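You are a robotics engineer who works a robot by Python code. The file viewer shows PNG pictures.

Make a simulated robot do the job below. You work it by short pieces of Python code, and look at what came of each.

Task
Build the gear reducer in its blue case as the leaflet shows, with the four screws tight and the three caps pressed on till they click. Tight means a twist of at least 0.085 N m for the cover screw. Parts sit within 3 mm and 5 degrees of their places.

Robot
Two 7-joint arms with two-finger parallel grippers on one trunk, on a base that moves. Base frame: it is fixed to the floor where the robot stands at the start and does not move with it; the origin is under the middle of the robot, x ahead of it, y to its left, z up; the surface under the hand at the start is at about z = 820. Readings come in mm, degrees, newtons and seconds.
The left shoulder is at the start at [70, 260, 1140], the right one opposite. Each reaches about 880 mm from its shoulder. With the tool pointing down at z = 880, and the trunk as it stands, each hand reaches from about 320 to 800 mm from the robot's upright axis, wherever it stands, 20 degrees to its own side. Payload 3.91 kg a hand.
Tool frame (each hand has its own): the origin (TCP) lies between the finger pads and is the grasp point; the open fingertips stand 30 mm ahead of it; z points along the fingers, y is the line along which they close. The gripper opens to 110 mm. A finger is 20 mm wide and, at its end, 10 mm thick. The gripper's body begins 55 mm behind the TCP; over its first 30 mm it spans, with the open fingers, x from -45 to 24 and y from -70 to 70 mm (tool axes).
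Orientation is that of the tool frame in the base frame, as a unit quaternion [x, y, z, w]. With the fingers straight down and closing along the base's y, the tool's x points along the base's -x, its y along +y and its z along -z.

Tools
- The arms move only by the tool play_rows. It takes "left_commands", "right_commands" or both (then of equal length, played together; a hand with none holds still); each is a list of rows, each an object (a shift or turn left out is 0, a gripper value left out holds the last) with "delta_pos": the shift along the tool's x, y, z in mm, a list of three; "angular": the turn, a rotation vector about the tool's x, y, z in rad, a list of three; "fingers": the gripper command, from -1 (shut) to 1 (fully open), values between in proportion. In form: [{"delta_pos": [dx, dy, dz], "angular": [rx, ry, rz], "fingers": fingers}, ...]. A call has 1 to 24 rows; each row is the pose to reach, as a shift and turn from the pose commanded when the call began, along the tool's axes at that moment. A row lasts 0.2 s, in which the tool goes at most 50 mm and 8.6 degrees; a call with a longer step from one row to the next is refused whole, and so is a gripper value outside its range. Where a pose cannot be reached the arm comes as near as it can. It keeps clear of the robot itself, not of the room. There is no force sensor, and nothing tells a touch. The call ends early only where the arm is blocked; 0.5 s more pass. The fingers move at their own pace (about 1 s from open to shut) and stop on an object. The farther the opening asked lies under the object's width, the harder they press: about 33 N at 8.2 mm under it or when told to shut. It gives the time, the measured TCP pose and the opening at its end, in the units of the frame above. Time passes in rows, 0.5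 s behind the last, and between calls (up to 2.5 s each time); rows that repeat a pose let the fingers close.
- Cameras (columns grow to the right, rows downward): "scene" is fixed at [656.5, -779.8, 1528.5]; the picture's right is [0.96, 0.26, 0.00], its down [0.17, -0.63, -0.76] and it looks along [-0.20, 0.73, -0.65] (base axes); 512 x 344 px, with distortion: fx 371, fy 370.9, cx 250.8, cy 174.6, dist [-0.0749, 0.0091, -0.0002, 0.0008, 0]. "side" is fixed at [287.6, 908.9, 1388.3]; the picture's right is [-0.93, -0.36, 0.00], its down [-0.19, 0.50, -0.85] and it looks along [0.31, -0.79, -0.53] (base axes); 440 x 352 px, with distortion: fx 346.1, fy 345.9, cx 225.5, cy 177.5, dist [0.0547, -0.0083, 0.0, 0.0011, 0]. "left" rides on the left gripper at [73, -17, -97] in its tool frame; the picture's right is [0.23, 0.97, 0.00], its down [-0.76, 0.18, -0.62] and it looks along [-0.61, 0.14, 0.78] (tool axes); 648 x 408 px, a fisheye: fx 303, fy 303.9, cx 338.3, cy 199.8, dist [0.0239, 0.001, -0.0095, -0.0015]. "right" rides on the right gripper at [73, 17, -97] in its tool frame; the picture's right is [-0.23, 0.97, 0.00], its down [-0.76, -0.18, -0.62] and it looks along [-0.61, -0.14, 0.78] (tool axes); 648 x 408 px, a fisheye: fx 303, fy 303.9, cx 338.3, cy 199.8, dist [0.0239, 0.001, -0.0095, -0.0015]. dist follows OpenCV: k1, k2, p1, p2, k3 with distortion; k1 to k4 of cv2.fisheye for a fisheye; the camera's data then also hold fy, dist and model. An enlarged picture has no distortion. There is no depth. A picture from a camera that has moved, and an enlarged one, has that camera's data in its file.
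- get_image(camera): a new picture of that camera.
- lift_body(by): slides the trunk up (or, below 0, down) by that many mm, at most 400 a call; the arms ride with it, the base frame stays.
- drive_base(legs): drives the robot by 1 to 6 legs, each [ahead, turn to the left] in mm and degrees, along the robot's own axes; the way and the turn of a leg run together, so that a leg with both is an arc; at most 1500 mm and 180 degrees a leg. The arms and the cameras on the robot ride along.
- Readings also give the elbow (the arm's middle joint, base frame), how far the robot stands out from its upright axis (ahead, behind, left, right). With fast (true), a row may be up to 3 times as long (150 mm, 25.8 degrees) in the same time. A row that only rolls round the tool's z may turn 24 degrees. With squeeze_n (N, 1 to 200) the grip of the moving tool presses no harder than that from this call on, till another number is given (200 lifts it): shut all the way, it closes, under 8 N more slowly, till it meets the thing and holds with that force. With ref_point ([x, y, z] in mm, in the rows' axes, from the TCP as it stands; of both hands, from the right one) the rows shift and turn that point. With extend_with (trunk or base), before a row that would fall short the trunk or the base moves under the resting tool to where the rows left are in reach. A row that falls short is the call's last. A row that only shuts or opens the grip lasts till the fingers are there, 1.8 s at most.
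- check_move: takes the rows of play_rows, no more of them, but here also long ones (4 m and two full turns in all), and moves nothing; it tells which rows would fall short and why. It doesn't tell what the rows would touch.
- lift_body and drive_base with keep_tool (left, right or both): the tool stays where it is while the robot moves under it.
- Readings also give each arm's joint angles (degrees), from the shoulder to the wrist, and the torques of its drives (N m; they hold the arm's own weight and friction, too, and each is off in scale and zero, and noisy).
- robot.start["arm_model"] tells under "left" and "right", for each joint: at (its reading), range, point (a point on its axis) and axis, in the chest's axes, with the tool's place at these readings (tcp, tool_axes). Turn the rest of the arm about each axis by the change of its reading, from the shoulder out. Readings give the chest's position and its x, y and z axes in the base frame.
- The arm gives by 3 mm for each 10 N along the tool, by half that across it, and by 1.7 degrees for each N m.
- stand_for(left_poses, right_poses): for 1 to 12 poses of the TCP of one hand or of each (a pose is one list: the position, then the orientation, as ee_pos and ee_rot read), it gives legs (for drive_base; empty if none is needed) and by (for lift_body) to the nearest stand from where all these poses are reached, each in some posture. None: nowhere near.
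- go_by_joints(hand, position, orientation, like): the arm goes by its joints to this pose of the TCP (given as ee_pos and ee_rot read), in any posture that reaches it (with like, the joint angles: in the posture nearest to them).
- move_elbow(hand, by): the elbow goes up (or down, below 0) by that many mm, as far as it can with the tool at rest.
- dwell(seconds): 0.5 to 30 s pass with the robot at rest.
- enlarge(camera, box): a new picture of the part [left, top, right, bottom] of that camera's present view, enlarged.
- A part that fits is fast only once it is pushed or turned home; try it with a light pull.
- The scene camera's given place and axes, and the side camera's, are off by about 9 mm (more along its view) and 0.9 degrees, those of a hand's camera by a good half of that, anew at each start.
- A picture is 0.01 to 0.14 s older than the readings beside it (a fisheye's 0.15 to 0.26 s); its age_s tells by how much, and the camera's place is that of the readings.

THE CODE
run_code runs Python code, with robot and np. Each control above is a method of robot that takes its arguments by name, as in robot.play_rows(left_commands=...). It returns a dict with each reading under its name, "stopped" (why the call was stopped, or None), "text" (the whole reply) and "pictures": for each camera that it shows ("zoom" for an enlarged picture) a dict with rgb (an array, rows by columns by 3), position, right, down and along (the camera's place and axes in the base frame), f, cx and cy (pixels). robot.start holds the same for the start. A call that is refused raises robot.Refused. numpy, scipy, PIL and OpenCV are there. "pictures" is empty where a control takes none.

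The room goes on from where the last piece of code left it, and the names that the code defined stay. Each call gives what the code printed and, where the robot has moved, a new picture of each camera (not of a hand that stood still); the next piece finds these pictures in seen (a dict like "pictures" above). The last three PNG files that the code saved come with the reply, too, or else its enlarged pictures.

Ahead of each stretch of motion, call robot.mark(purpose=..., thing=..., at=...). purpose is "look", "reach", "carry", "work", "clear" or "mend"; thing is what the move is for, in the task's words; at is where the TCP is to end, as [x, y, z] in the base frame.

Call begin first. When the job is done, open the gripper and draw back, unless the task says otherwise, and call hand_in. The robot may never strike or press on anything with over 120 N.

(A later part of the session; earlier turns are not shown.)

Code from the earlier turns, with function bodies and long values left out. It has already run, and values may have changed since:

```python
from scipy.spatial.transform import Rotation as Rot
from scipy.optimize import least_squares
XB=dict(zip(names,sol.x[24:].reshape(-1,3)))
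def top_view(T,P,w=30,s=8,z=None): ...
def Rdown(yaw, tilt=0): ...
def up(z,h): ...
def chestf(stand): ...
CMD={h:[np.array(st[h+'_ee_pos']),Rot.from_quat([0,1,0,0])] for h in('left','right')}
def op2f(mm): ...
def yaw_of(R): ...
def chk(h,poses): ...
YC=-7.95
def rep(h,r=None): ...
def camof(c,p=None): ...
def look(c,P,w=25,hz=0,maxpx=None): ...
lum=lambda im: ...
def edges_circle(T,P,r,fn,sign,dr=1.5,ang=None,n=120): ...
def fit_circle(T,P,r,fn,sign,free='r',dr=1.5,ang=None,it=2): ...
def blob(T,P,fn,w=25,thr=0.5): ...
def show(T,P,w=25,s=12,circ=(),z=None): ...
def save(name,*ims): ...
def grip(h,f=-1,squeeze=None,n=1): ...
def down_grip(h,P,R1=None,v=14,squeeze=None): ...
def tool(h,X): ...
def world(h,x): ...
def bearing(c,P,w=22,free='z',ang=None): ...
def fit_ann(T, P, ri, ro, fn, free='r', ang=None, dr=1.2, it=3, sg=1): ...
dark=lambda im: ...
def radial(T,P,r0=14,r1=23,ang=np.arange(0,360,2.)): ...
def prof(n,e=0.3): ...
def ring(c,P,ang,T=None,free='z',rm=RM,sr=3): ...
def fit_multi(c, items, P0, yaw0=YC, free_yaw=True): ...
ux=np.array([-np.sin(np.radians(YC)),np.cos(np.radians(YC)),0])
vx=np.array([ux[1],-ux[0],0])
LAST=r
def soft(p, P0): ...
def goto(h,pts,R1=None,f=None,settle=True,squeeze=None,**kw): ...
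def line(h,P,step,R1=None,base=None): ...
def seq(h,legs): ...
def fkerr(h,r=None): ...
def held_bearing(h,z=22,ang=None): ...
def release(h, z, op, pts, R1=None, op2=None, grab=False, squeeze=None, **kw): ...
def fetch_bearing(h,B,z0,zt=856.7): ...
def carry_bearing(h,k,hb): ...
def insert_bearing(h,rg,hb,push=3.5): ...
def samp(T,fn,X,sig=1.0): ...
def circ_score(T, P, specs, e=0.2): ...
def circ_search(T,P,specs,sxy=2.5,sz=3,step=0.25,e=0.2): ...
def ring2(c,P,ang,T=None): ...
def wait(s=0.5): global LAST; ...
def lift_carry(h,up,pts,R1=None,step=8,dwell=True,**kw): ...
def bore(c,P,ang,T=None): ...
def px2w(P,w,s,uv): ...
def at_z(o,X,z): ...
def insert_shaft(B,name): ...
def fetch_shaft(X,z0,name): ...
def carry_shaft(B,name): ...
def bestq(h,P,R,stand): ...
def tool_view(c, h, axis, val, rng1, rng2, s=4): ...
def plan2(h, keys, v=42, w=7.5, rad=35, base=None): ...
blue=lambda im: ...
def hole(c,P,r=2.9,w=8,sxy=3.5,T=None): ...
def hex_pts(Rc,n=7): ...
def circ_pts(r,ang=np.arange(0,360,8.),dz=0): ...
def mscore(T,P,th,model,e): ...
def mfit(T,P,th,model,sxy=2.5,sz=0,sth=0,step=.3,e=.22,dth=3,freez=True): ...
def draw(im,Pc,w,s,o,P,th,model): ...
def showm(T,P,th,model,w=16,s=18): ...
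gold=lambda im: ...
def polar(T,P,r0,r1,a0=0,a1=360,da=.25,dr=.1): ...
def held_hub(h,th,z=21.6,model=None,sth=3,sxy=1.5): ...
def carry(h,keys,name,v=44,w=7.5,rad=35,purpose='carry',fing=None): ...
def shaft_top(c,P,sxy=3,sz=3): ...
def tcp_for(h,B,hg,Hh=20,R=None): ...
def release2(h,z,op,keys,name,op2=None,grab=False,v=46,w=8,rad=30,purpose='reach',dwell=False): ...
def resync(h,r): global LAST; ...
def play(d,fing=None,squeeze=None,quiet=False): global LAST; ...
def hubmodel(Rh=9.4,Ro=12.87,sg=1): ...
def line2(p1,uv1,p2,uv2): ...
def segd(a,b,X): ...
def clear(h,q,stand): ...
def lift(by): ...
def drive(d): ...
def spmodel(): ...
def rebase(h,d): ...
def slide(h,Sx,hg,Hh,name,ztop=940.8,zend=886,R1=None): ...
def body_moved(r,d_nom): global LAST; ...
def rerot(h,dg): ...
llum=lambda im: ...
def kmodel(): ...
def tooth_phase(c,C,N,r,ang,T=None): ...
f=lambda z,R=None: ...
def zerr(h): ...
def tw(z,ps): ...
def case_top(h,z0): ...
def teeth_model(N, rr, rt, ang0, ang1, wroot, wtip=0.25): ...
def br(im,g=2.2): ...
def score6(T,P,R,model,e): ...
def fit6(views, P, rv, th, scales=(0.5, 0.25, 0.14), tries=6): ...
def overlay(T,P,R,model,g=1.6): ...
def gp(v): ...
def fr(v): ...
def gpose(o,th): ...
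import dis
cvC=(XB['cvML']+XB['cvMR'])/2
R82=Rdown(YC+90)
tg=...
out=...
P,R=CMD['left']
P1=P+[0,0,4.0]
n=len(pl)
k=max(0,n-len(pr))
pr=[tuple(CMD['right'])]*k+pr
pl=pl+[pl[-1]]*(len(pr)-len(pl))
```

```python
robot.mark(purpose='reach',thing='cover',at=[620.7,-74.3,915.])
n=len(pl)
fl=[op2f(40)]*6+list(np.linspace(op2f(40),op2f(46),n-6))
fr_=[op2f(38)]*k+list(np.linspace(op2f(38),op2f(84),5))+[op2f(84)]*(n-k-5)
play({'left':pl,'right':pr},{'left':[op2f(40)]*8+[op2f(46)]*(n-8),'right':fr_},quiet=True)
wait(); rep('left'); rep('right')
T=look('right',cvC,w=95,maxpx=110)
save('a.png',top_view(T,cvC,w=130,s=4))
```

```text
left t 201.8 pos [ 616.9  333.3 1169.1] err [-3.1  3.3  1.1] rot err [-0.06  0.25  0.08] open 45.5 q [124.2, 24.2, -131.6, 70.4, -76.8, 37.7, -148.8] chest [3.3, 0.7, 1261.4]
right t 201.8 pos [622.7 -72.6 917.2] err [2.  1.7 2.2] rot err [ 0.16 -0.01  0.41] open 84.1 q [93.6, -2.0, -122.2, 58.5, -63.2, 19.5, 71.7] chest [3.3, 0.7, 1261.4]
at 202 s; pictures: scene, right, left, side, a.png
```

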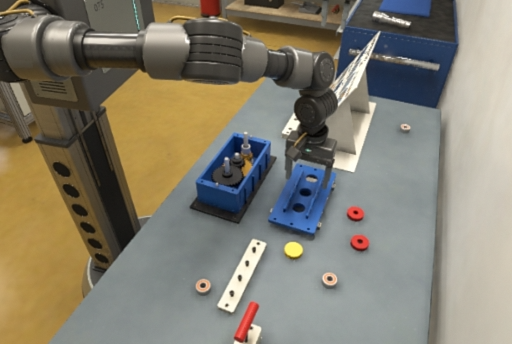

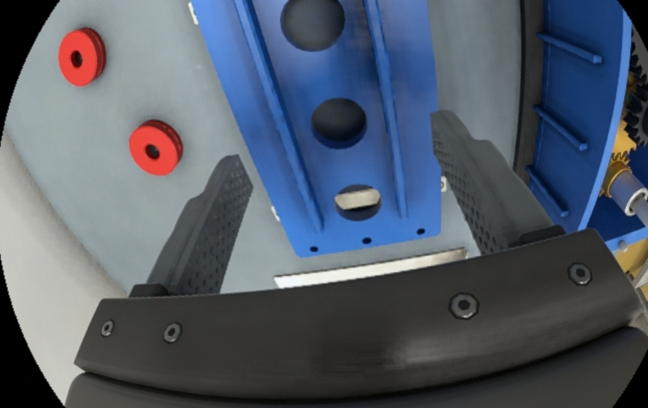

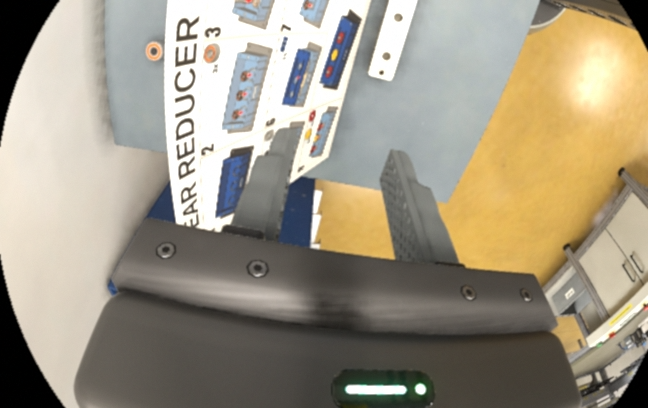

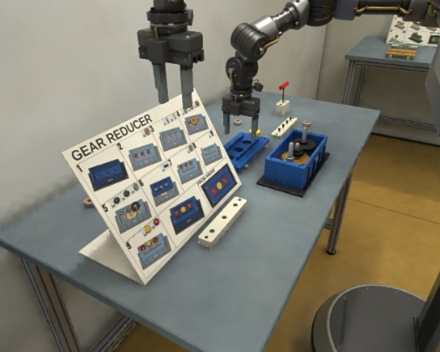

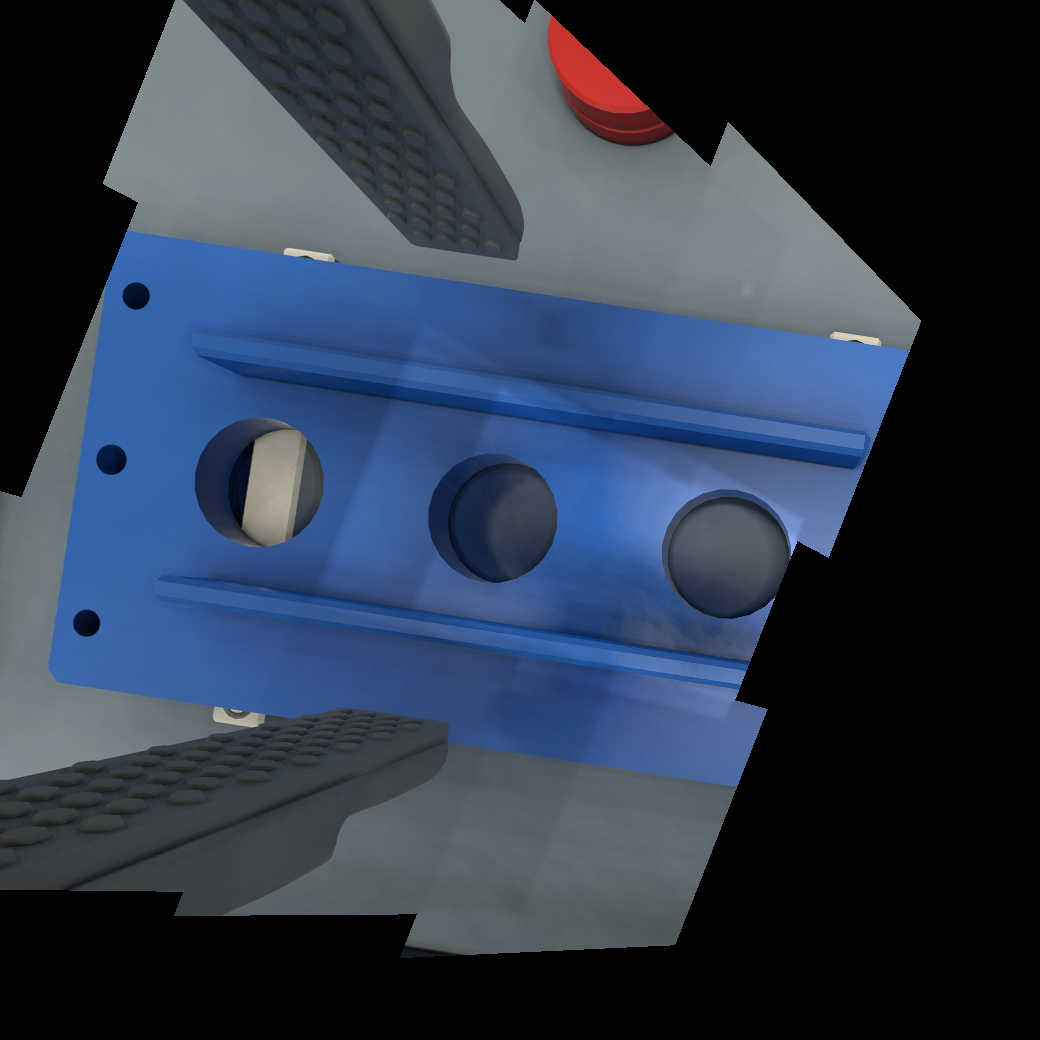

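```python
def pnp_planar(obs,model,P0,yaw0,free_tilt=False,free_z=True):
    # obs: list of (campos, point on the ray); model: Nx3 in (vx,ux,z) axes
    def pts(v):
        R=Rot.from_euler('z',v[3],degrees=True)
        if free_tilt: R=Rot.from_rotvec(np.radians([v[4],v[5],0]))*R
        return np.array([v[0],v[1],v[2] if free_z else P0[2]])+R.apply(model)
    def res_(v):
        X=pts(v); out=[]
        for (o,Y),x in zip(obs,X):
            out+=list((at_z(o,Y,x[2])-x)[:2])
        if not free_z: out.append(v[2]-P0[2])
        return np.array(out)
    s=least_squares(res_,list(P0)+[yaw0]+([0,0] if free_tilt else []))
    return s.x,s.fun
print(ux,vx)
CVM={'FL':(42,107.7,0),'ML':(0,107.7,0),'NL':(-42,107.7,0),'FR':(42,-107.7,0),'MR':(0,-107.7,0),'NR':(-42,-107.7,0),'bL':(0,69.5,0),'bM':(0,9.75,0),'bR':(0,-50,0)}
o=camof('right',T[0])['position'] if False else T[0]['position']
guess={'FL':(136,296),'ML':(111,459),'NL':(86,622),'bL':(259,482),'bM':(493,518),'bR':(727,554)}
obs=[];mod=[];ims=[]
for k,uv in guess.items():
    G=px2w(cvC,130,4,uv); r=16.1 if k[0]=='b' else (3.7 if k[0]=='M' else 3.35)
    out=hole('right',G,r=r,w=r+5,sxy=1.5)
    print(k,np.round(G,1),[np.round(x,2) for x in out[:-1]] if isinstance(out,tuple) else out)
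```

```text
[0.14 0.99 0.  ] [ 0.99 -0.14  0.  ]
Traceback (most recent call last):
  File "code105", line 23, in <module>
    print(k,np.round(G,1),[np.round(x,2) for x in out[:-1]] if isinstance(out,tuple) else out)
                           ~~~~~~~~^^^^^
ValueError: setting an array element with a sequence. The requested array has an inhomogeneous shape after 1 dimensions. The detected shape was (4,) + inhomogeneous part.
at 202 s; pictures: 670_zoom.png
```

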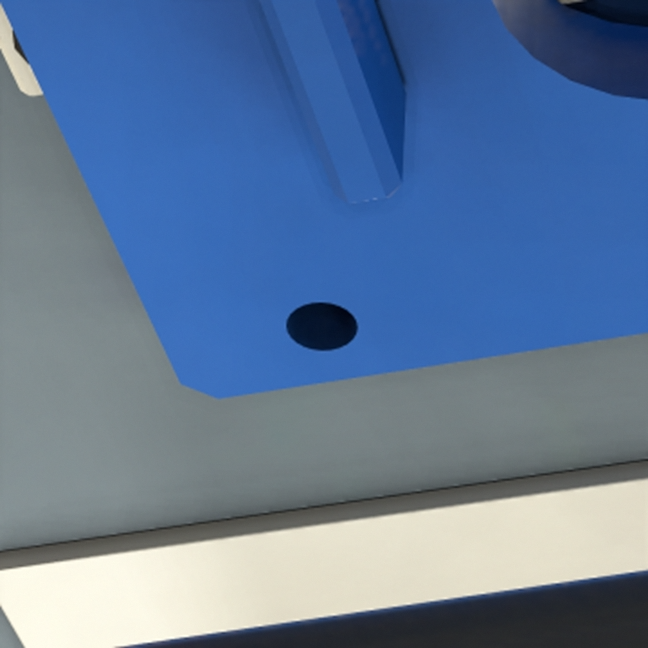

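```python
print(len(out),[type(x) for x in out]); print(out[0])
def cover_pose(h,C,yaw,keys=('FL','ML','NL','bL','bM','bR'),sxy=2.5,name='a.png',free_tilt=False):
    Rz_=Rot.from_euler('z',yaw,degrees=True); obs=[];mod=[];ims=[]
    for k in keys:
        G=C+Rz_.apply(CVM[k]); r=16.2 if k[0]=='b' else (3.7 if k[0]=='M' else 3.35)
        f_,T=hole(h,G,r=r,w=r+5,sxy=sxy)[:2]
        Pk=np.array(f_[0]); obs.append((T[0]['position'],Pk)); mod.append(CVM[k])
        print(k,np.round(Pk,2),np.round(f_[1:],2))
        ims.append(show(T,Pk,w=r+4,s=150/(r+4),circ=[(Pk,f_[1])]))
    x,e=pnp_planar(obs,np.array(mod,float),C,yaw,free_tilt)
    save(name,*ims)
    return x,e,obs,mod
```

```text
2 [<class 'tuple'>, <class 'list'>]
(array([676.86,  21.73, 842.61]), np.float64(3.403510953508606), 0.0024765687117578317, 120)
at 202 s; pictures: none, as the robot has not moved
```

```python
C0=px2w(cvC,130,4,(493,518))-9.75*np.array(ux)
x,e,obs,mod=cover_pose('right',C0,YC-0.6,sxy=3)
print(np.round(x,2),np.round(e,2))
x2,e2=pnp_planar(obs,np.array(mod,float),C0,YC,True); print(np.round(x2,2),np.round(e2,2))
zs=look('scene',np.array([428,-47,898.]),w=130,maxpx=86); zd=look('side',np.array([428,-47,898.]),w=130,maxpx=74)
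Cc=np.array([427.75,-47.6,897.6])
save('b.png',br(top_view(zs,Cc,w=130,s=3.5),1.4),br(top_view(zd,Cc,w=130,s=3.5),1.4))
```

```text
FL [676.85  21.72 842.61] [  3.4   0.  120. ]
ML [635.93  27.91 842.61] [  3.79   0.   120.  ]
NL [595.06  34.09 842.61] [  3.4   0.  120. ]
bL [630.27  -9.03 842.61] [ 16.12   0.04 117.  ]
bM [621.32 -67.42 842.61] [ 16.13   0.04 120.  ]
bR [ 612.35 -125.81  842.61] [ 16.15   0.03 102.  ]
[620.21 -76.15 840.36  -8.71] [-0.02  0.03 -0.01 -0.06  0.05 -0.15  0.03  0.23 -0.    0.06 -0.05 -0.11]
[620.1  -76.3  841.09  -8.75  -0.35  -0.08] [-0.08  0.01 -0.   -0.    0.08 -0.03  0.02  0.12 -0.01 -0.08 -0.01 -0.02]
at 202 s; pictures: a.png, b.png
```

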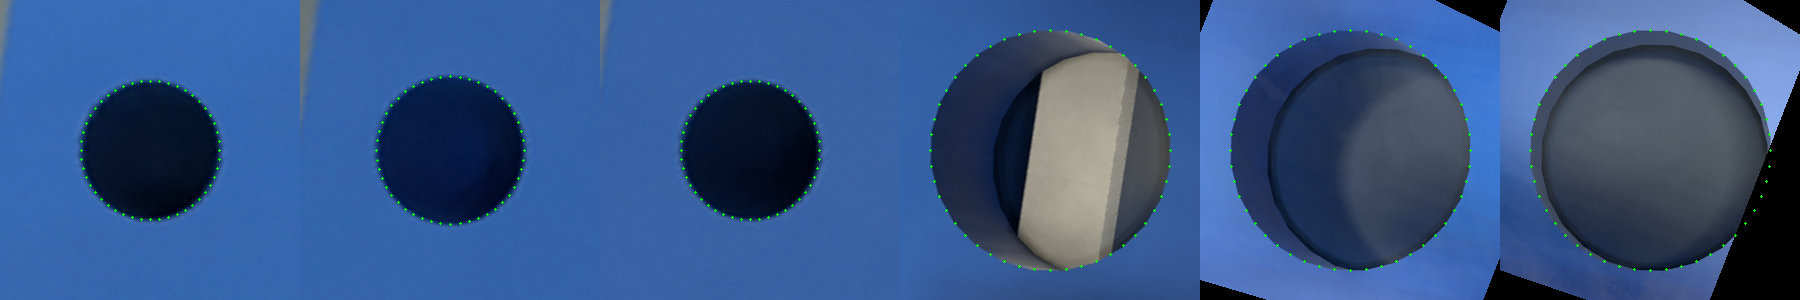

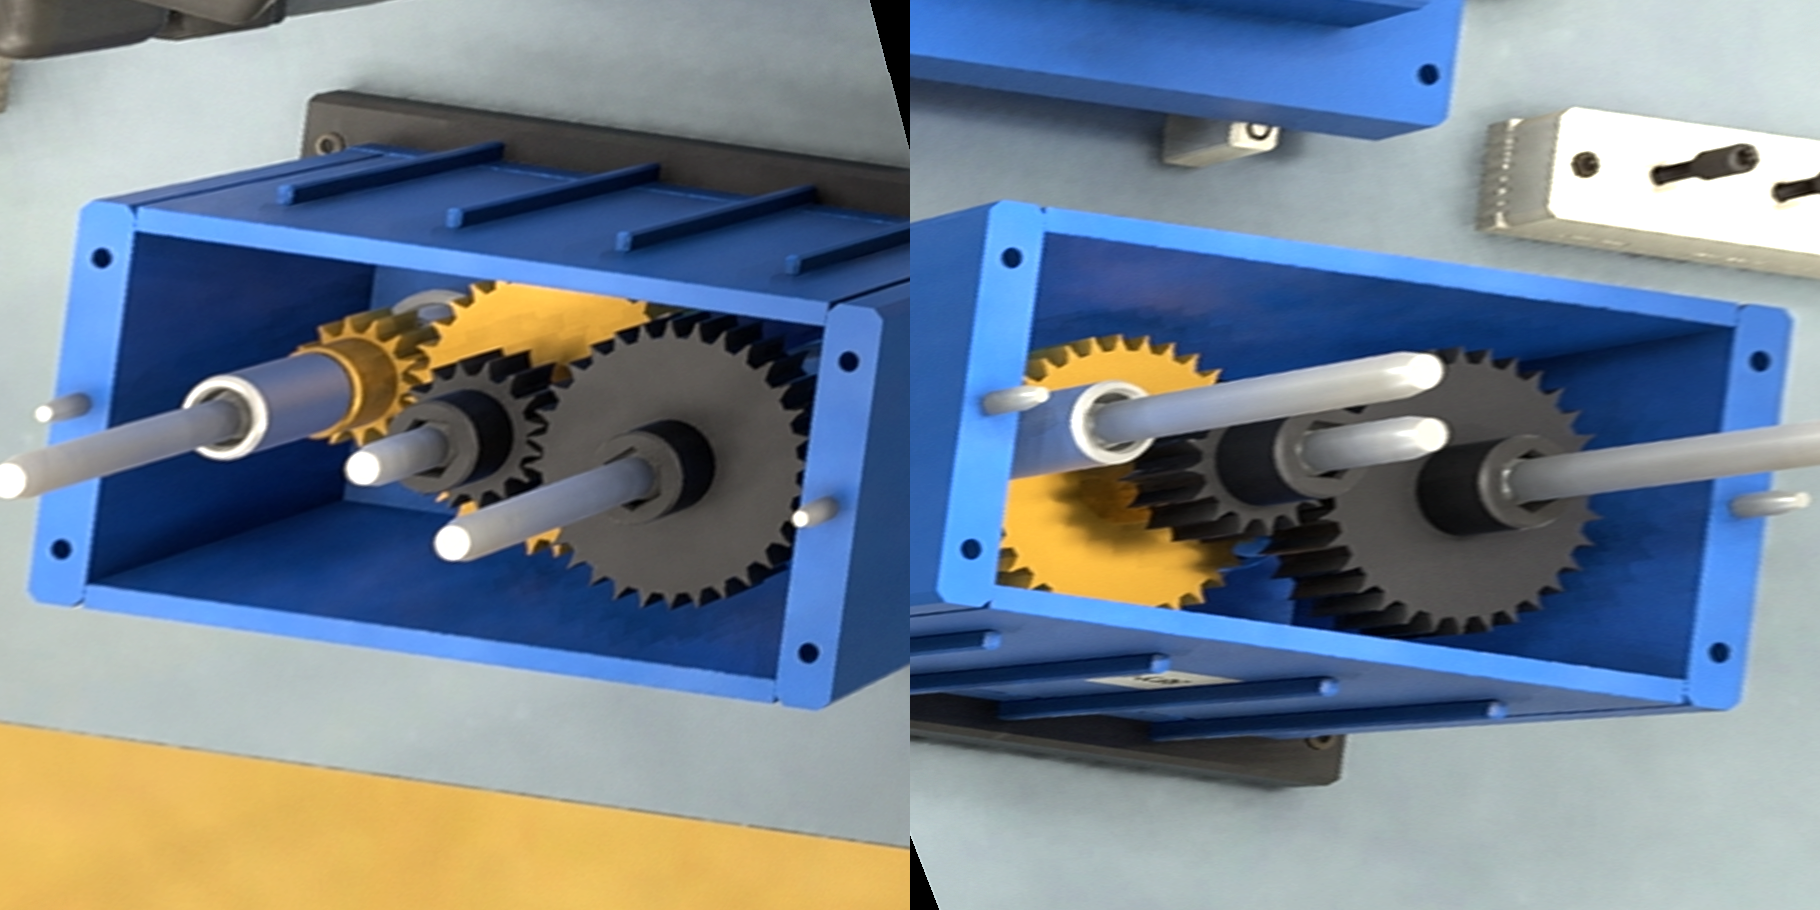

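```python
Pg=np.array([620.15,-76.2,872.1]); Rg=Rdown(81.27)
robot.mark(purpose='reach',thing='cover',at=Pg.tolist())
p=seq('right',[(Pg+[0,0,14],15,Rg),(Pg+[0,0,3],11),(Pg,3)])
play({'right':p},{'right':[op2f(84)]*1+[op2f(78)]*(len(p)-1)},quiet=True)
grip('right',-1,squeeze=200)
wait(); rep('right')
C0=np.array([620.15,-76.2,840.7])
x,e,obs,mod=cover_pose('right',C0,-8.73,keys=('bM','bR'),sxy=2.5)
print(np.round(x,2),np.round(e,2))
```

```text
right t 204.9 pos [622.4 -75.4 874.1] err [2.2 0.8 2. ] rot err [ 0.31 -0.19  0.38] open 63.5 q [89.6, -3.2, -125.8, 54.9, -58.9, 19.4, 72.1] chest [1.4, 0.4, 1259.1]
right t 205.4 pos [622.4 -75.5 874. ] err [2.2 0.7 1.9] rot err [ 0.31 -0.19  0.45] open 63.6 q [89.7, -3.3, -125.9, 54.9, -58.9, 19.4, 72.1] chest [1.7, 0.3, 1259.1]
bM [621.77 -65.78 840.7 ] [ 16.37   0.04 114.  ]
bR [ 612.65 -125.05  840.7 ] [ 16.39   0.03 114.  ]
[620.19 -75.67 841.12  -8.75] [ 0. -0.  0. -0.]
at 205 s; pictures: scene, right, side, a.png
```

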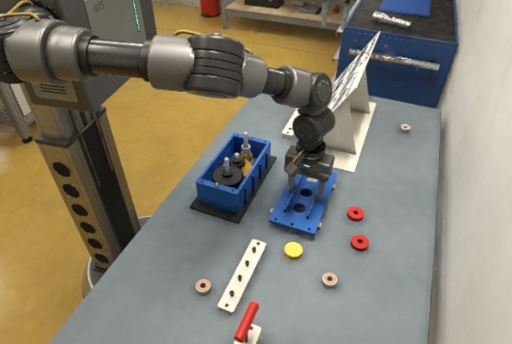

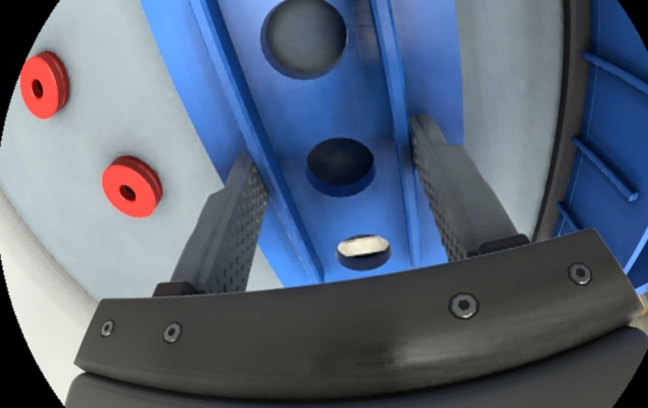

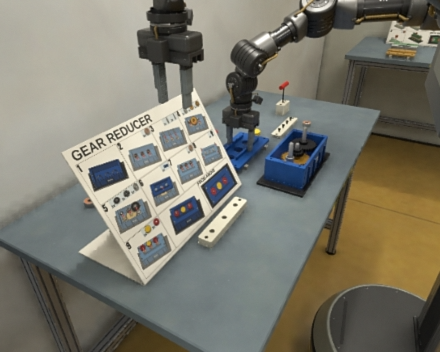

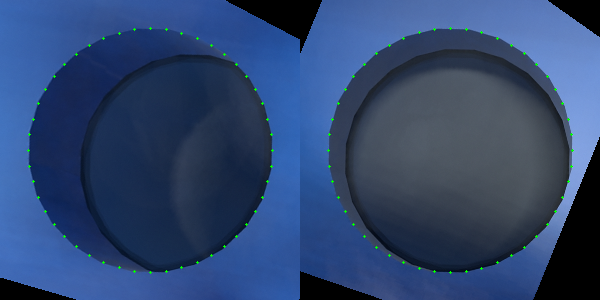

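```python
Pc=np.array([427.75-0.6,-47.6-1.2,962.])
keys=[(Pg+[0,0,40],Rg),(np.array([595,-72.5,1008.]),Rg),(np.array([Pc[0],Pc[1],1008.]),Rg),(Pc,Rg)]
p=plan2('right',keys,v=27,w=7.5,rad=26)
print(len(p)); print(np.round([q[0] for q in p],1))
print(chk('right',p))
```

```text
17
[[ 620.2  -76.2  878.6]
 [ 620.1  -76.2  891.7]
 [ 618.6  -76.   911.4]
 [ 613.7  -75.3  936.5]
 [ 607.   -74.3  962.1]
 [ 600.1  -73.2  987.7]
 [ 582.3  -70.7 1005.9]
 [ 556.3  -67.  1008. ]
 [ 530.1  -63.3 1008. ]
 [ 503.8  -59.6 1008. ]
 [ 477.6  -55.9 1008. ]
 [ 451.3  -52.2 1007.9]
 [ 430.3  -49.2  997. ]
 [ 427.2  -48.8  979.5]
 [ 427.2  -48.8  968.6]
 [ 427.2  -48.8  963.3]
 [ 427.2  -48.8  962. ]]
every row is in reach
at 205 s; pictures: scene, side
```

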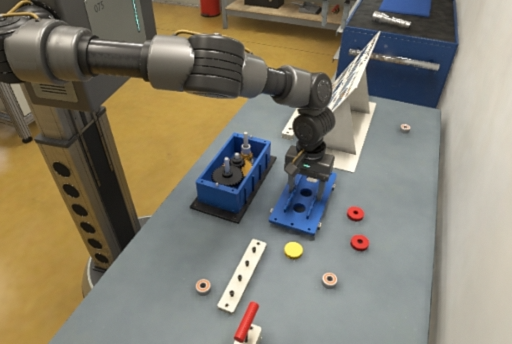

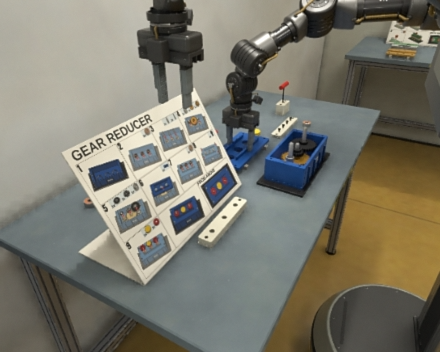

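```python
pp=[q for q in p[:12]]
pp=[(q[0]+[0,0,4*(i>=5)],q[1]) for i,q in enumerate(pp)]
for P_ in [(435,-49.9,1009),(428.3,-49,1001),(427.15,-48.8,990),(427.15,-48.8,979),(427.15,-48.8,969),(427.15,-48.8,963.5),(427.15,-48.8,962)]:
    pp.append((np.array(P_,float),Rg))
pp=[(Pg+[0,0,2.5],Rg)]+pp
robot.mark(purpose='carry',thing='cover',at=[427.15,-48.8,962.])
play({'right':pp},{'right':[-1]*len(pp)},quiet=True); wait(); rep('right')
C0=CMD['right'][0]+[0,0.5,-31]
x,e,obs,mod=cover_pose('right',C0,-8.73,keys=('bM','bR'),sxy=2.5)
print(np.round(x,2),np.round(e,2))
zs=look('scene',np.array([428,-47,915.]),w=130,hz=20,maxpx=86); zd=look('side',np.array([428,-47,915.]),w=130,hz=20,maxpx=74)
save('b.png',br(top_view(zs,Cc,w=150,s=3,z=932.5),1.4),br(top_view(zd,Cc,w=150,s=3,z=932.5),1.4))
```

```text
right t 210.4 pos [427.5 -49.8 961.8] err [ 0.4 -1.  -0.2] rot err [ 0.15 -0.17  0.38] open 63.5 q [98.9, 5.8, -109.8, 111.7, -69.1, 1.1, 113.1] chest [1.8, 0.5, 1263.2]
bM [428.72 -38.68 931.  ] [ 16.28   0.03 105.  ]
bR [419.55 -97.66 931.  ] [ 16.34   0.04 119.  ]
[427.25 -48.24 930.89  -8.84] [ 0. -0.  0. -0.]
at 210 s; pictures: scene, right, side, a.png, b.png
```

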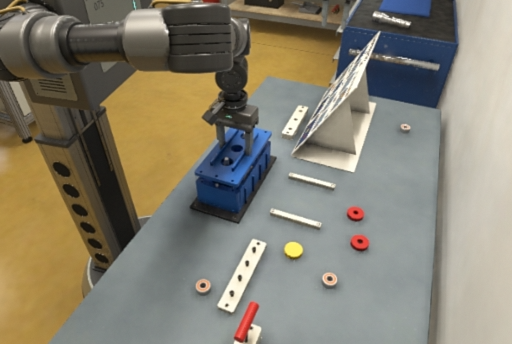

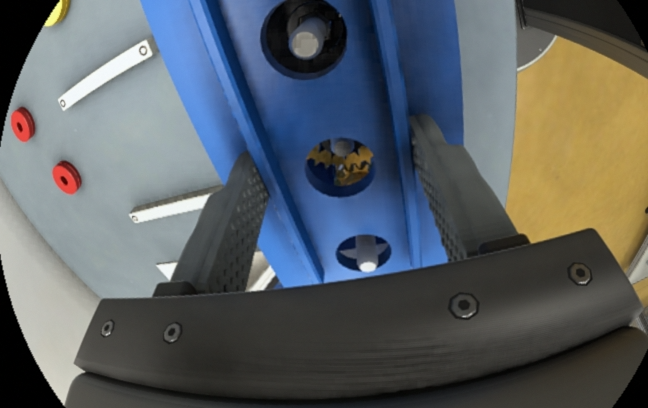

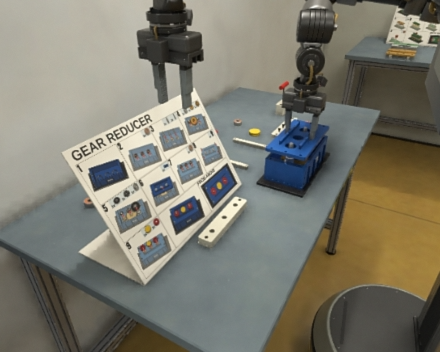

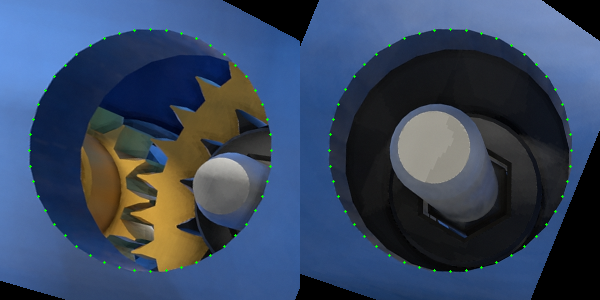

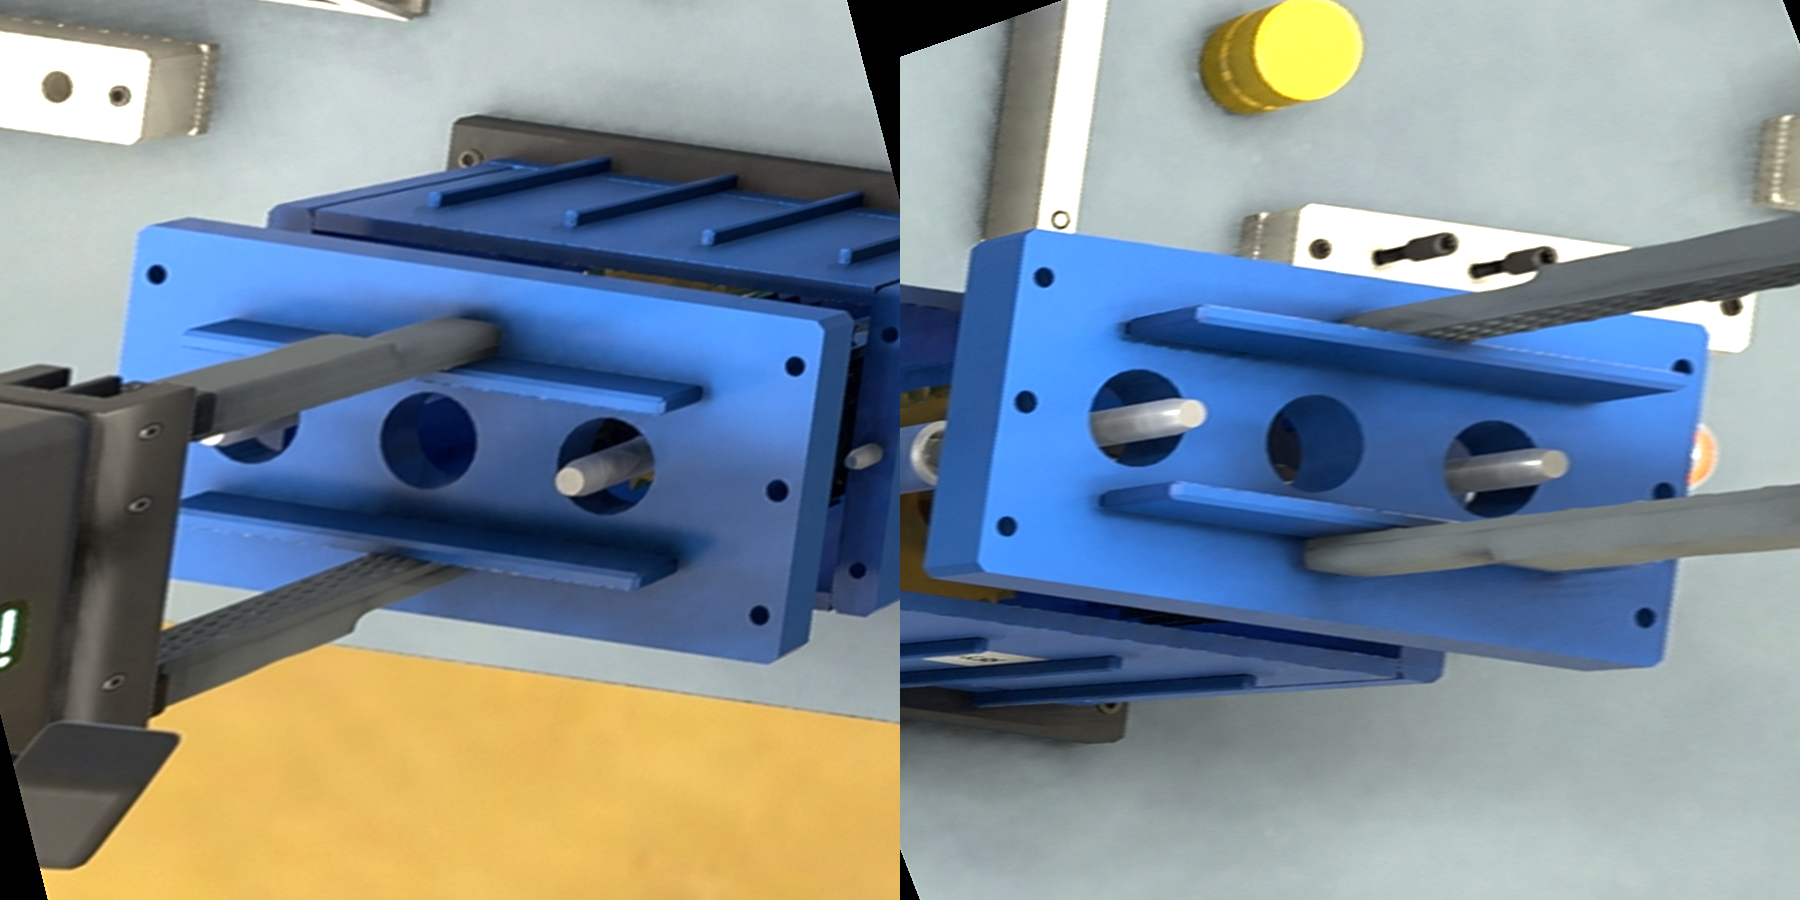

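```python
def fixed_pose(C,yaw,views,r_c=3.35,name='a.png',sxy=3,tilt=True):
    Rz_=Rot.from_euler('z',yaw,degrees=True); obs=[];mod=[];ims=[]
    for c,keys in views.items():
        for k in keys:
            G=C+Rz_.apply(CVM[k]); r=16.3 if k[0]=='b' else (3.7 if k[0]=='M' else r_c)
            f_,T=hole(c,G,r=r,w=r+6,sxy=sxy)[:2]
            Pk=np.array(f_[0]); obs.append((T[0]['position'],Pk)); mod.append(CVM[k])
            print(c,k,np.round(Pk,2),np.round(f_[1:],2))
            ims.append(show(T,Pk,w=r+4,s=90/(r+4),circ=[(Pk,f_[1])]))
    x,e=pnp_planar(obs,np.array(mod,float),C,yaw,tilt)
    save(name,*ims)
    return x,e,obs,mod
x,e,obs,mod=fixed_pose(np.array([427.3,-48.5,931.]),YC,{'scene':['FL','FR','MR','NR','bM'],'side':['FL','ML','NL','NR','bM']},sxy=4)
print(np.round(x,2),np.round(e,2))
for k in ['csFR','csNR']:
    f_,T=hole('scene',XB[k],r=3.05,w=9,sxy=2)[:2]; print(k,np.round(f_[0],2),np.round(XB[k],2))
cs=np.array([XB[k] for k in ['csFL','csNL','csFR','csNR']]); print(cs.mean(0), np.degrees(np.arctan2(*(cs[:2].mean(0)-cs[2:].mean(0))[:2])))
```

```text
scene FL [486.13  52.19 931.  ] [  3.42   0.04 120.  ]
scene FR [ 455.35 -160.88  931.  ] [  3.42   0.01 120.  ]
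scene MR [ 413.79 -154.98  931.  ] [  3.82   0.03 120.  ]
scene NR [ 372.2  -149.06  931.  ] [  3.42   0.04 120.  ]
scene bM [430.62 -38.54 931.  ] [ 16.34   0.05 120.  ]
side FL [485.92  52.   931.  ] [  3.41   0.04 120.  ]
side ML [444.3  58.1 931. ] [  3.83   0.04 120.  ]
side NL [402.72  64.15 931.  ] [  3.42   0.04 120.  ]
side NR [ 372.06 -149.28  931.  ] [  3.42   0.06 120.  ]
side bM [430.39 -38.82 931.  ] [ 16.37   0.07 120.  ]
[429.08 -48.45 931.05  -8.17  -0.02  -0.04] [ 0.18 -0.07  0.04  0.02  0.05 -0.02  0.03 -0.03  0.17  0.19 -0.06 -0.1
 -0.09 -0.03 -0.09  0.   -0.15 -0.05 -0.09  0.08]
csFR [ 454.64 -159.93  897.63] [ 454.62 -160.09  897.63]
csNR [ 371.4  -148.48  897.64] [ 371.44 -148.54  897.64]
[427.77 -47.62 897.63] 7.867152251955379
at 210 s; pictures: a.png
```

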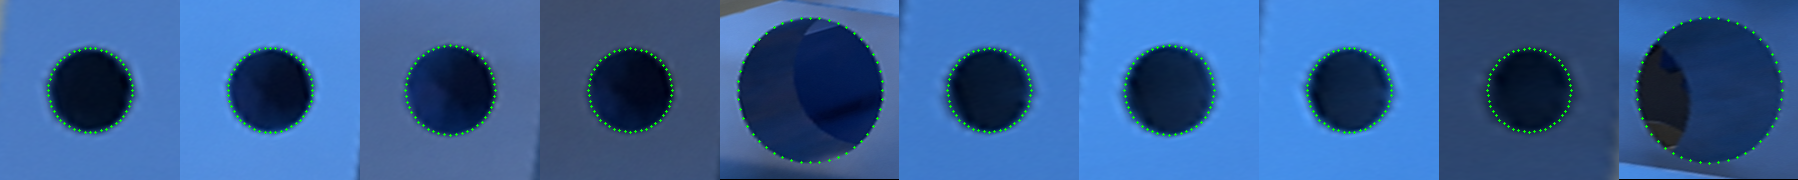

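```python
P=CMD['right'][0]+[-1.31,0.83,0]; Rc_=Rdown(81.27+0.30)
robot.mark(purpose='carry',thing='cover onto the dowel pins',at=[P[0],P[1],938.])
p=seq('right',[(P+[0,0,-5],5,Rc_),(P+[0,0,-13],4),(P+[0,0,-18],2.5)])
play({'right':p},quiet=True); wait(); rep('right')
x,e,obs,mod=fixed_pose(np.array([427.8,-47.6,913.]),-7.87,{'scene':['FL','FR','MR','NR'],'side':['FL','ML','NL','NR']},sxy=3)
print(np.round(x,2),np.round(e,2))
```

```text
right t 212.5 pos [427.6 -48.2 945.1] err [ 1.8 -0.2  1.1] rot err [ 0.4  -0.11  0.48] open 63.5 q [96.8, 5.3, -110.9, 110.6, -68.5, -0.9, 111.9] chest [1.8, 0.4, 1263.2]
scene FL [484.01  53.55 913.  ] [  3.4    0.04 120.  ]
scene FR [ 455.12 -159.89  913.  ] [  3.42   0.03 120.  ]
scene MR [ 413.47 -154.33  913.  ] [  3.82   0.03 120.  ]
scene NR [ 371.85 -148.77  913.  ] [  3.43   0.04 120.  ]
side FL [483.88  53.23 913.  ] [  3.43   0.04 120.  ]
side ML [442.24  58.88 913.  ] [  3.81   0.05 120.  ]
side NL [400.6  64.5 913. ] [  3.43   0.04 120.  ]
side NR [ 371.75 -149.1   913.  ] [  3.41   0.04 120.  ]
[427.88 -47.73 913.1   -7.67  -0.02  -0.02] [ 0.16  0.02  0.05  0.04  0.03  0.01  0.03 -0.02 -0.04 -0.01 -0.05  0.
 -0.04 -0.02 -0.13 -0.02]
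at 212 s; pictures: scene, right, side, a.png
```

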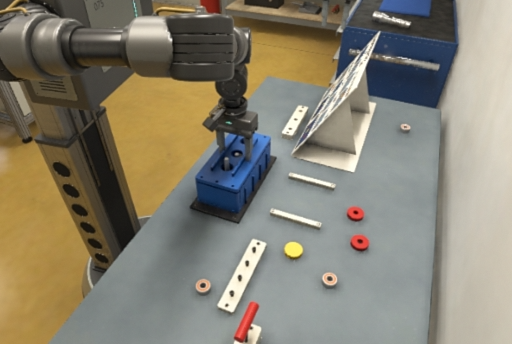

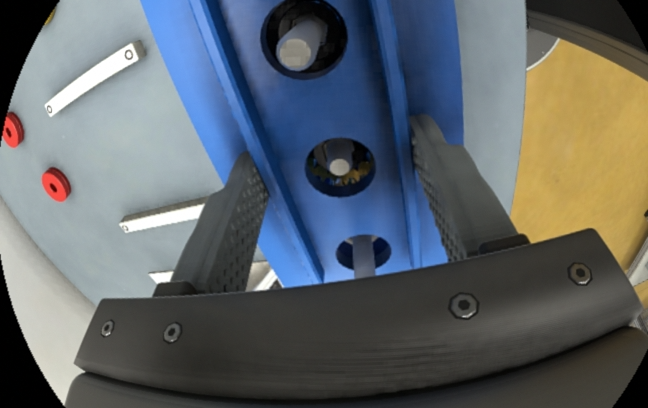

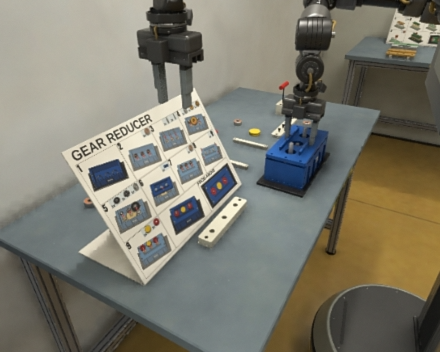

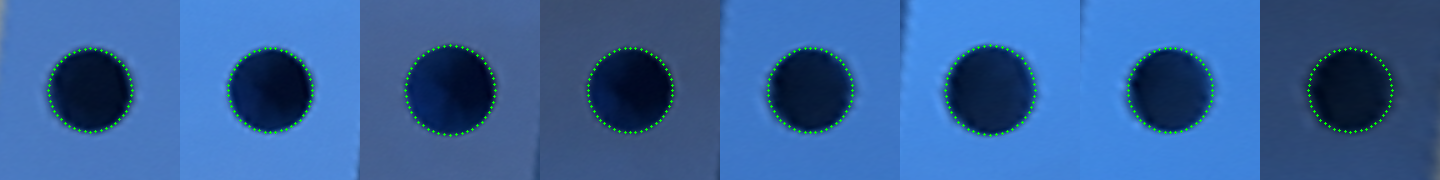

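```python
P=CMD['right'][0]+[-0.1,0.1,0]; Rc_=Rdown(81.27+0.30-0.16)
robot.mark(purpose='work',thing='press the cover onto the case',at=[P[0],P[1],P[2]-7.5])
p=seq('right',[(P+[0,0,-7.5],2,Rc_)])
play({'right':p},quiet=True); rep('right')
x,e,obs,mod=fixed_pose(np.array([427.8,-47.6,907.6]),-7.87,{'scene':['FL','FR','MR','NR'],'side':['FL','ML','NL','NR']},sxy=3)
print(np.round(x,2),np.round(e,2))
zs=look('scene',(XB['csFR']+XB['csNR'])/2,w=65,hz=15,maxpx=86); zd=look('side',(XB['csFL']+XB['csNL'])/2,w=65,hz=15,maxpx=74)
save('b.png',up(zs[0],800),up(zd[0],800))
```

```text
right t 213.4 pos [427.3 -47.8 939.8] err [1.6 0.1 3.3] rot err [ 0.4  -0.11  0.64] open 63.5 q [96.1, 5.2, -111.2, 110.2, -68.3, -1.5, 111.6] chest [1.6, 0.5, 1263.3]
scene FL [484.14  53.24 907.6 ] [  3.41   0.04 120.  ]
scene FR [ 454.85 -160.02  907.6 ] [  3.43   0.   120.  ]
scene MR [ 413.23 -154.39  907.6 ] [  3.82   0.04 106.  ]
scene NR [ 371.58 -148.74  907.6 ] [  3.42   0.04 120.  ]
side FL [483.78  53.47 907.6 ] [  3.42   0.04 120.  ]
side ML [442.16  59.13 907.6 ] [  3.83   0.04 105.  ]
side NL [400.57  64.75 907.6 ] [  3.43   0.04 120.  ]
side NR [ 371.43 -149.16  907.6 ] [  3.41   0.07 120.  ]
[427.74 -47.77 907.61  -7.75  -0.05   0.02] [ 0.23  0.09  0.04  0.02  0.05 -0.02  0.03 -0.04 -0.05 -0.   -0.07  0.02
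 -0.05 -0.01 -0.2  -0.06]
at 213 s; pictures: scene, right, side, a.png
```

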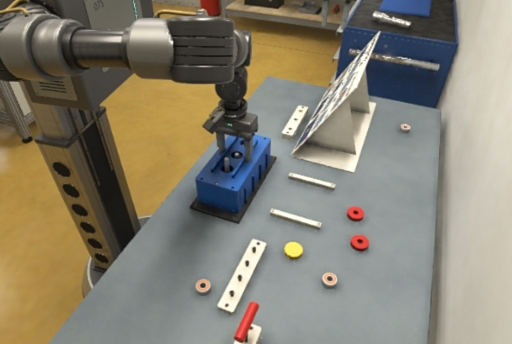

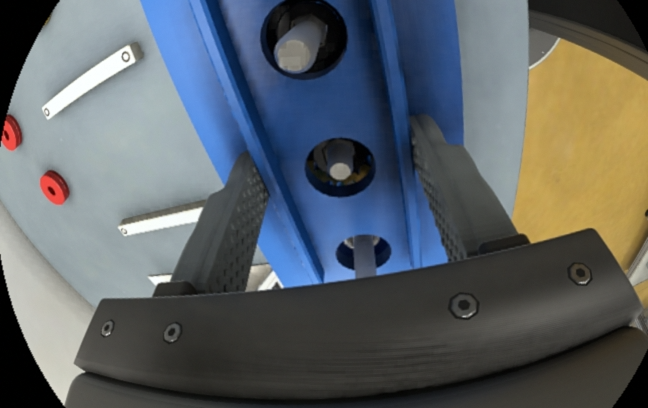

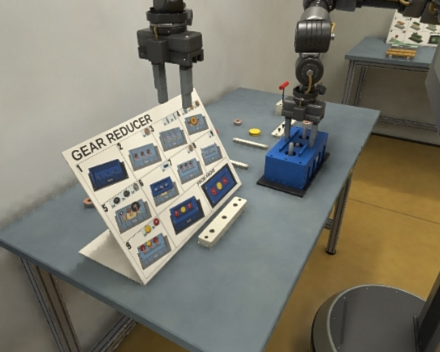

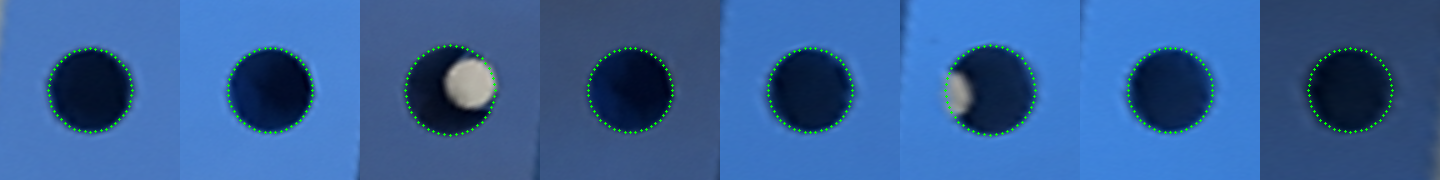

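```python
CVP=np.array([427.74,-47.77,907.6]); CVY=-7.76
RCV=Rot.from_euler('z',CVY,degrees=True)
CV={k:CVP+RCV.apply(v) for k,v in CVM.items()}
print({k:np.round(v,2).tolist() for k,v in CV.items()})
R172=Rdown(172.0)
P,R=CMD['right']
B=XB['bC']+[-1.5,-1.0,0]
keys=[(P+[0,0,55],R),(np.array([440,-220,1000.]),Rdown(127)),(np.array([B[0],B[1],960.]),Rdown(168)),(np.array([B[0],B[1],890.]),R172)]
p=plan2('right',keys,v=46,w=8,rad=30,base=(P+[0,0,2],R))
print(len(p),chk('right',p))
for q in p: print(np.round(q[0]),round(yaw_of(q[1]),1))
```

```text
{'FL': [483.9, 53.27, 907.6], 'ML': [442.28, 58.94, 907.6], 'NL': [400.67, 64.61, 907.6], 'FR': [454.81, -160.15, 907.6], 'MR': [413.2, -154.48, 907.6], 'NR': [371.58, -148.81, 907.6], 'bL': [437.12, 21.09, 907.6], 'bM': [429.06, -38.11, 907.6], 'bR': [420.99, -97.31, 907.6]}
18 every row is in reach
[426. -48. 949.] 81.4
[426. -49. 971.] 81.5
[427. -68. 991.] 85.4
[430. -94. 994.] 92.8
[ 432. -122.  995.] 100.4
[ 434. -150.  997.] 108.0
[ 437. -178.  998.] 115.6
[ 439. -206.  999.] 123.3
[ 441. -235.  996.] 130.9
[ 444. -266.  989.] 138.5
[ 447. -297.  982.] 146.1
[ 449. -328.  975.] 153.7
[ 452. -359.  967.] 161.4
[ 455. -386.  948.] 168.2
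[ 455. -390.  919.] 170.2
[ 455. -390.  901.] 171.3
[ 455. -390.  892.] 171.9
[ 455. -390.  890.] 172.0
at 213 s; pictures: scene, side
```

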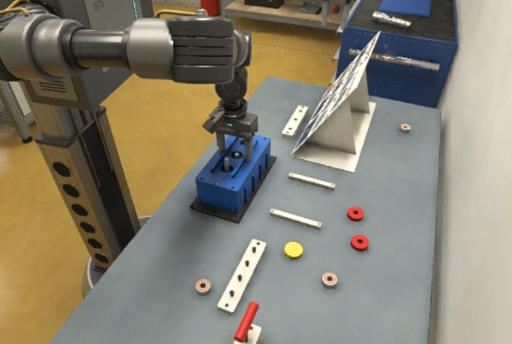

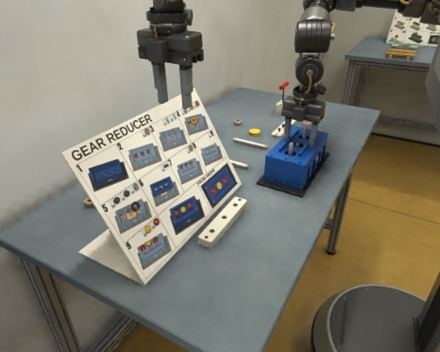

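```python
P,R=CMD['right']
robot.mark(purpose='clear',thing='cover',at=[float(P[0]),float(P[1]),990.])
rows=[(P+[0,0,2],R),(P+[0,0,2],R)]+p
fg=[-1,op2f(76)]+[op2f(76)]*5+[op2f(46)]*(len(p)-5)
robot.mark(purpose='reach',thing='bearing',at=[float(B[0]),float(B[1]),890.])
play({'right':rows},{'right':fg},quiet=True); wait(); rep('right')
f_,T=bearing('right',B,free='z')[:2]
print(f_)
save('a.png',show(T,np.array(f_[0]),w=22,s=14,circ=[(np.array(f_[0]),f_[1])]))
x,e,obs,mod=fixed_pose(CVP,CVY,{'scene':['FL','NL','FR','NR'],'side':['FL','NL','FR','NR']},sxy=2,name='b.png')
print(np.round(x,2),np.round(e,2))
```

```text
right t 218.5 pos [ 460.  -389.2  889.3] err [ 5.2  0.3 -0.7] rot err [ 0.22 -0.13  0.2 ] open 45.6 q [96.8, 52.3, -124.3, 107.9, -60.9, -4.5, -29.1] chest [3.2, -1.4, 1258.4]
(array([ 450.74, -388.96,  834.93]), 12.897, 0.03656653398301768, 120)
scene FL [484.1   53.07 907.6 ] [  3.41   0.04 120.  ]
scene NL [400.92  64.44 907.6 ] [  3.38   0.04 120.  ]
scene FR [ 454.89 -160.14  907.6 ] [  3.41   0.03 120.  ]
scene NR [ 372.04 -150.62  907.6 ] [  3.53   0.15 107.  ]
side FL [483.83  53.45 907.6 ] [  3.42   0.04 120.  ]
side NL [400.61  64.82 907.6 ] [  3.44   0.04 120.  ]
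side FR [ 454.64 -160.38  907.6 ] [  3.4    0.06 105.  ]
side NR [ 371.44 -148.93  907.6 ] [  3.39   0.04 120.  ]
[427.79 -48.11 907.43  -7.71  -0.02  -0.14] [ 0.23  0.16  0.19  0.54 -0.11  0.39  0.18 -1.13 -0.    0.35  0.06  0.1
 -0.3  -0.07 -0.24 -0.35]
at 218 s; pictures: scene, right, side, a.png, b.png
```

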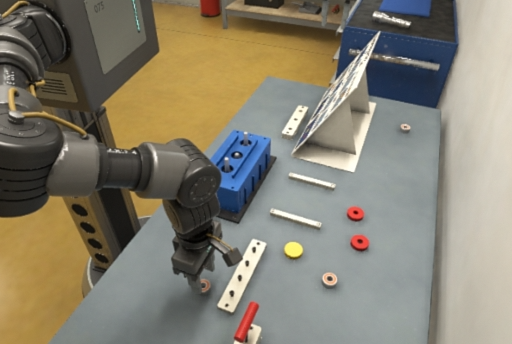

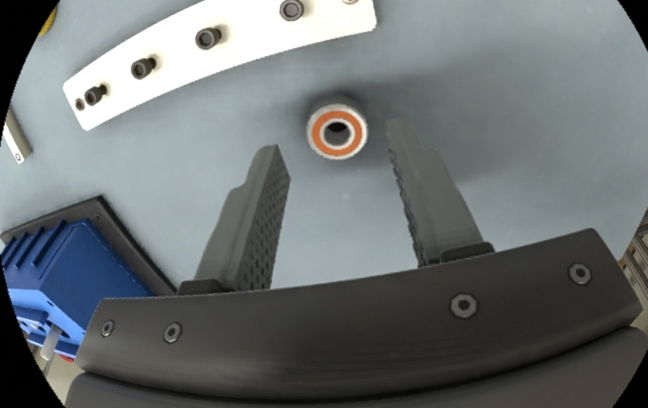

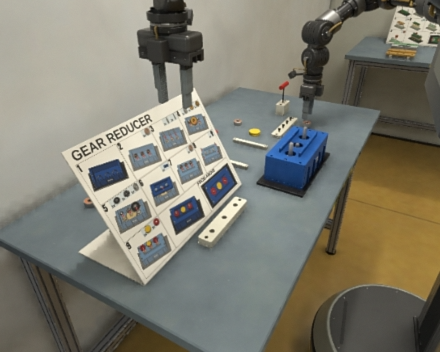

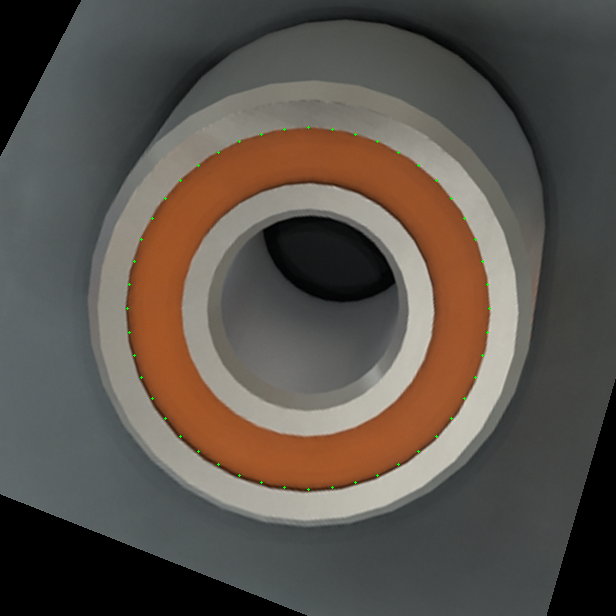

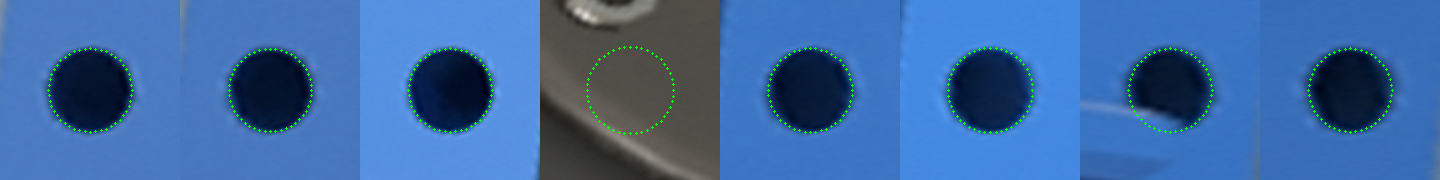

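```python
rk=(XB['srL']+XB['srR'])/2; ur=(XB['srL']-XB['srR']); ur/=np.linalg.norm(ur)
off=np.array([450.74,-388.96,834.93])-XB['bC']; print(off)
ims=[]
for s_ in (-62.3,-20.8,20.8,62.3):
    G=rk+ur*s_+off*[1,1,0]; G[2]=838
    T=look('right',G,w=14,hz=8)
    ims.append(br(up(T[0],450),1.8))
save('a.png',*ims)
Bp=np.array([450.74,-388.96,834.93+24])
robot.mark(purpose='reach',thing='bearing',at=Bp.tolist())
play({'right':seq('right',[(Bp+[0,0,14],12),(Bp+[0,0,3],8),(Bp,3)])},quiet=True)
grip('right',-1); wait()
hb,f_,T=held_bearing('right',z=24); print(hb,f_)
```

```text
[-5.6  -0.41  0.78]
right t 220.9 pos [ 454.9 -388.5  858. ] err [ 4.2  0.5 -0.9] rot err [ 0.11 -0.12  0.2 ] open 30.7 q [89.7, 52.1, -120.8, 105.2, -59.7, -8.0, -31.3] chest [2.7, 0.0, 1262.4]
[-0.01 -0.03 23.97] (array([ 450.73, -388.92,  834.96]), 10.96, np.float64(1.918), 0.021, 240)
at 221 s; pictures: scene, right, side, a.png
```

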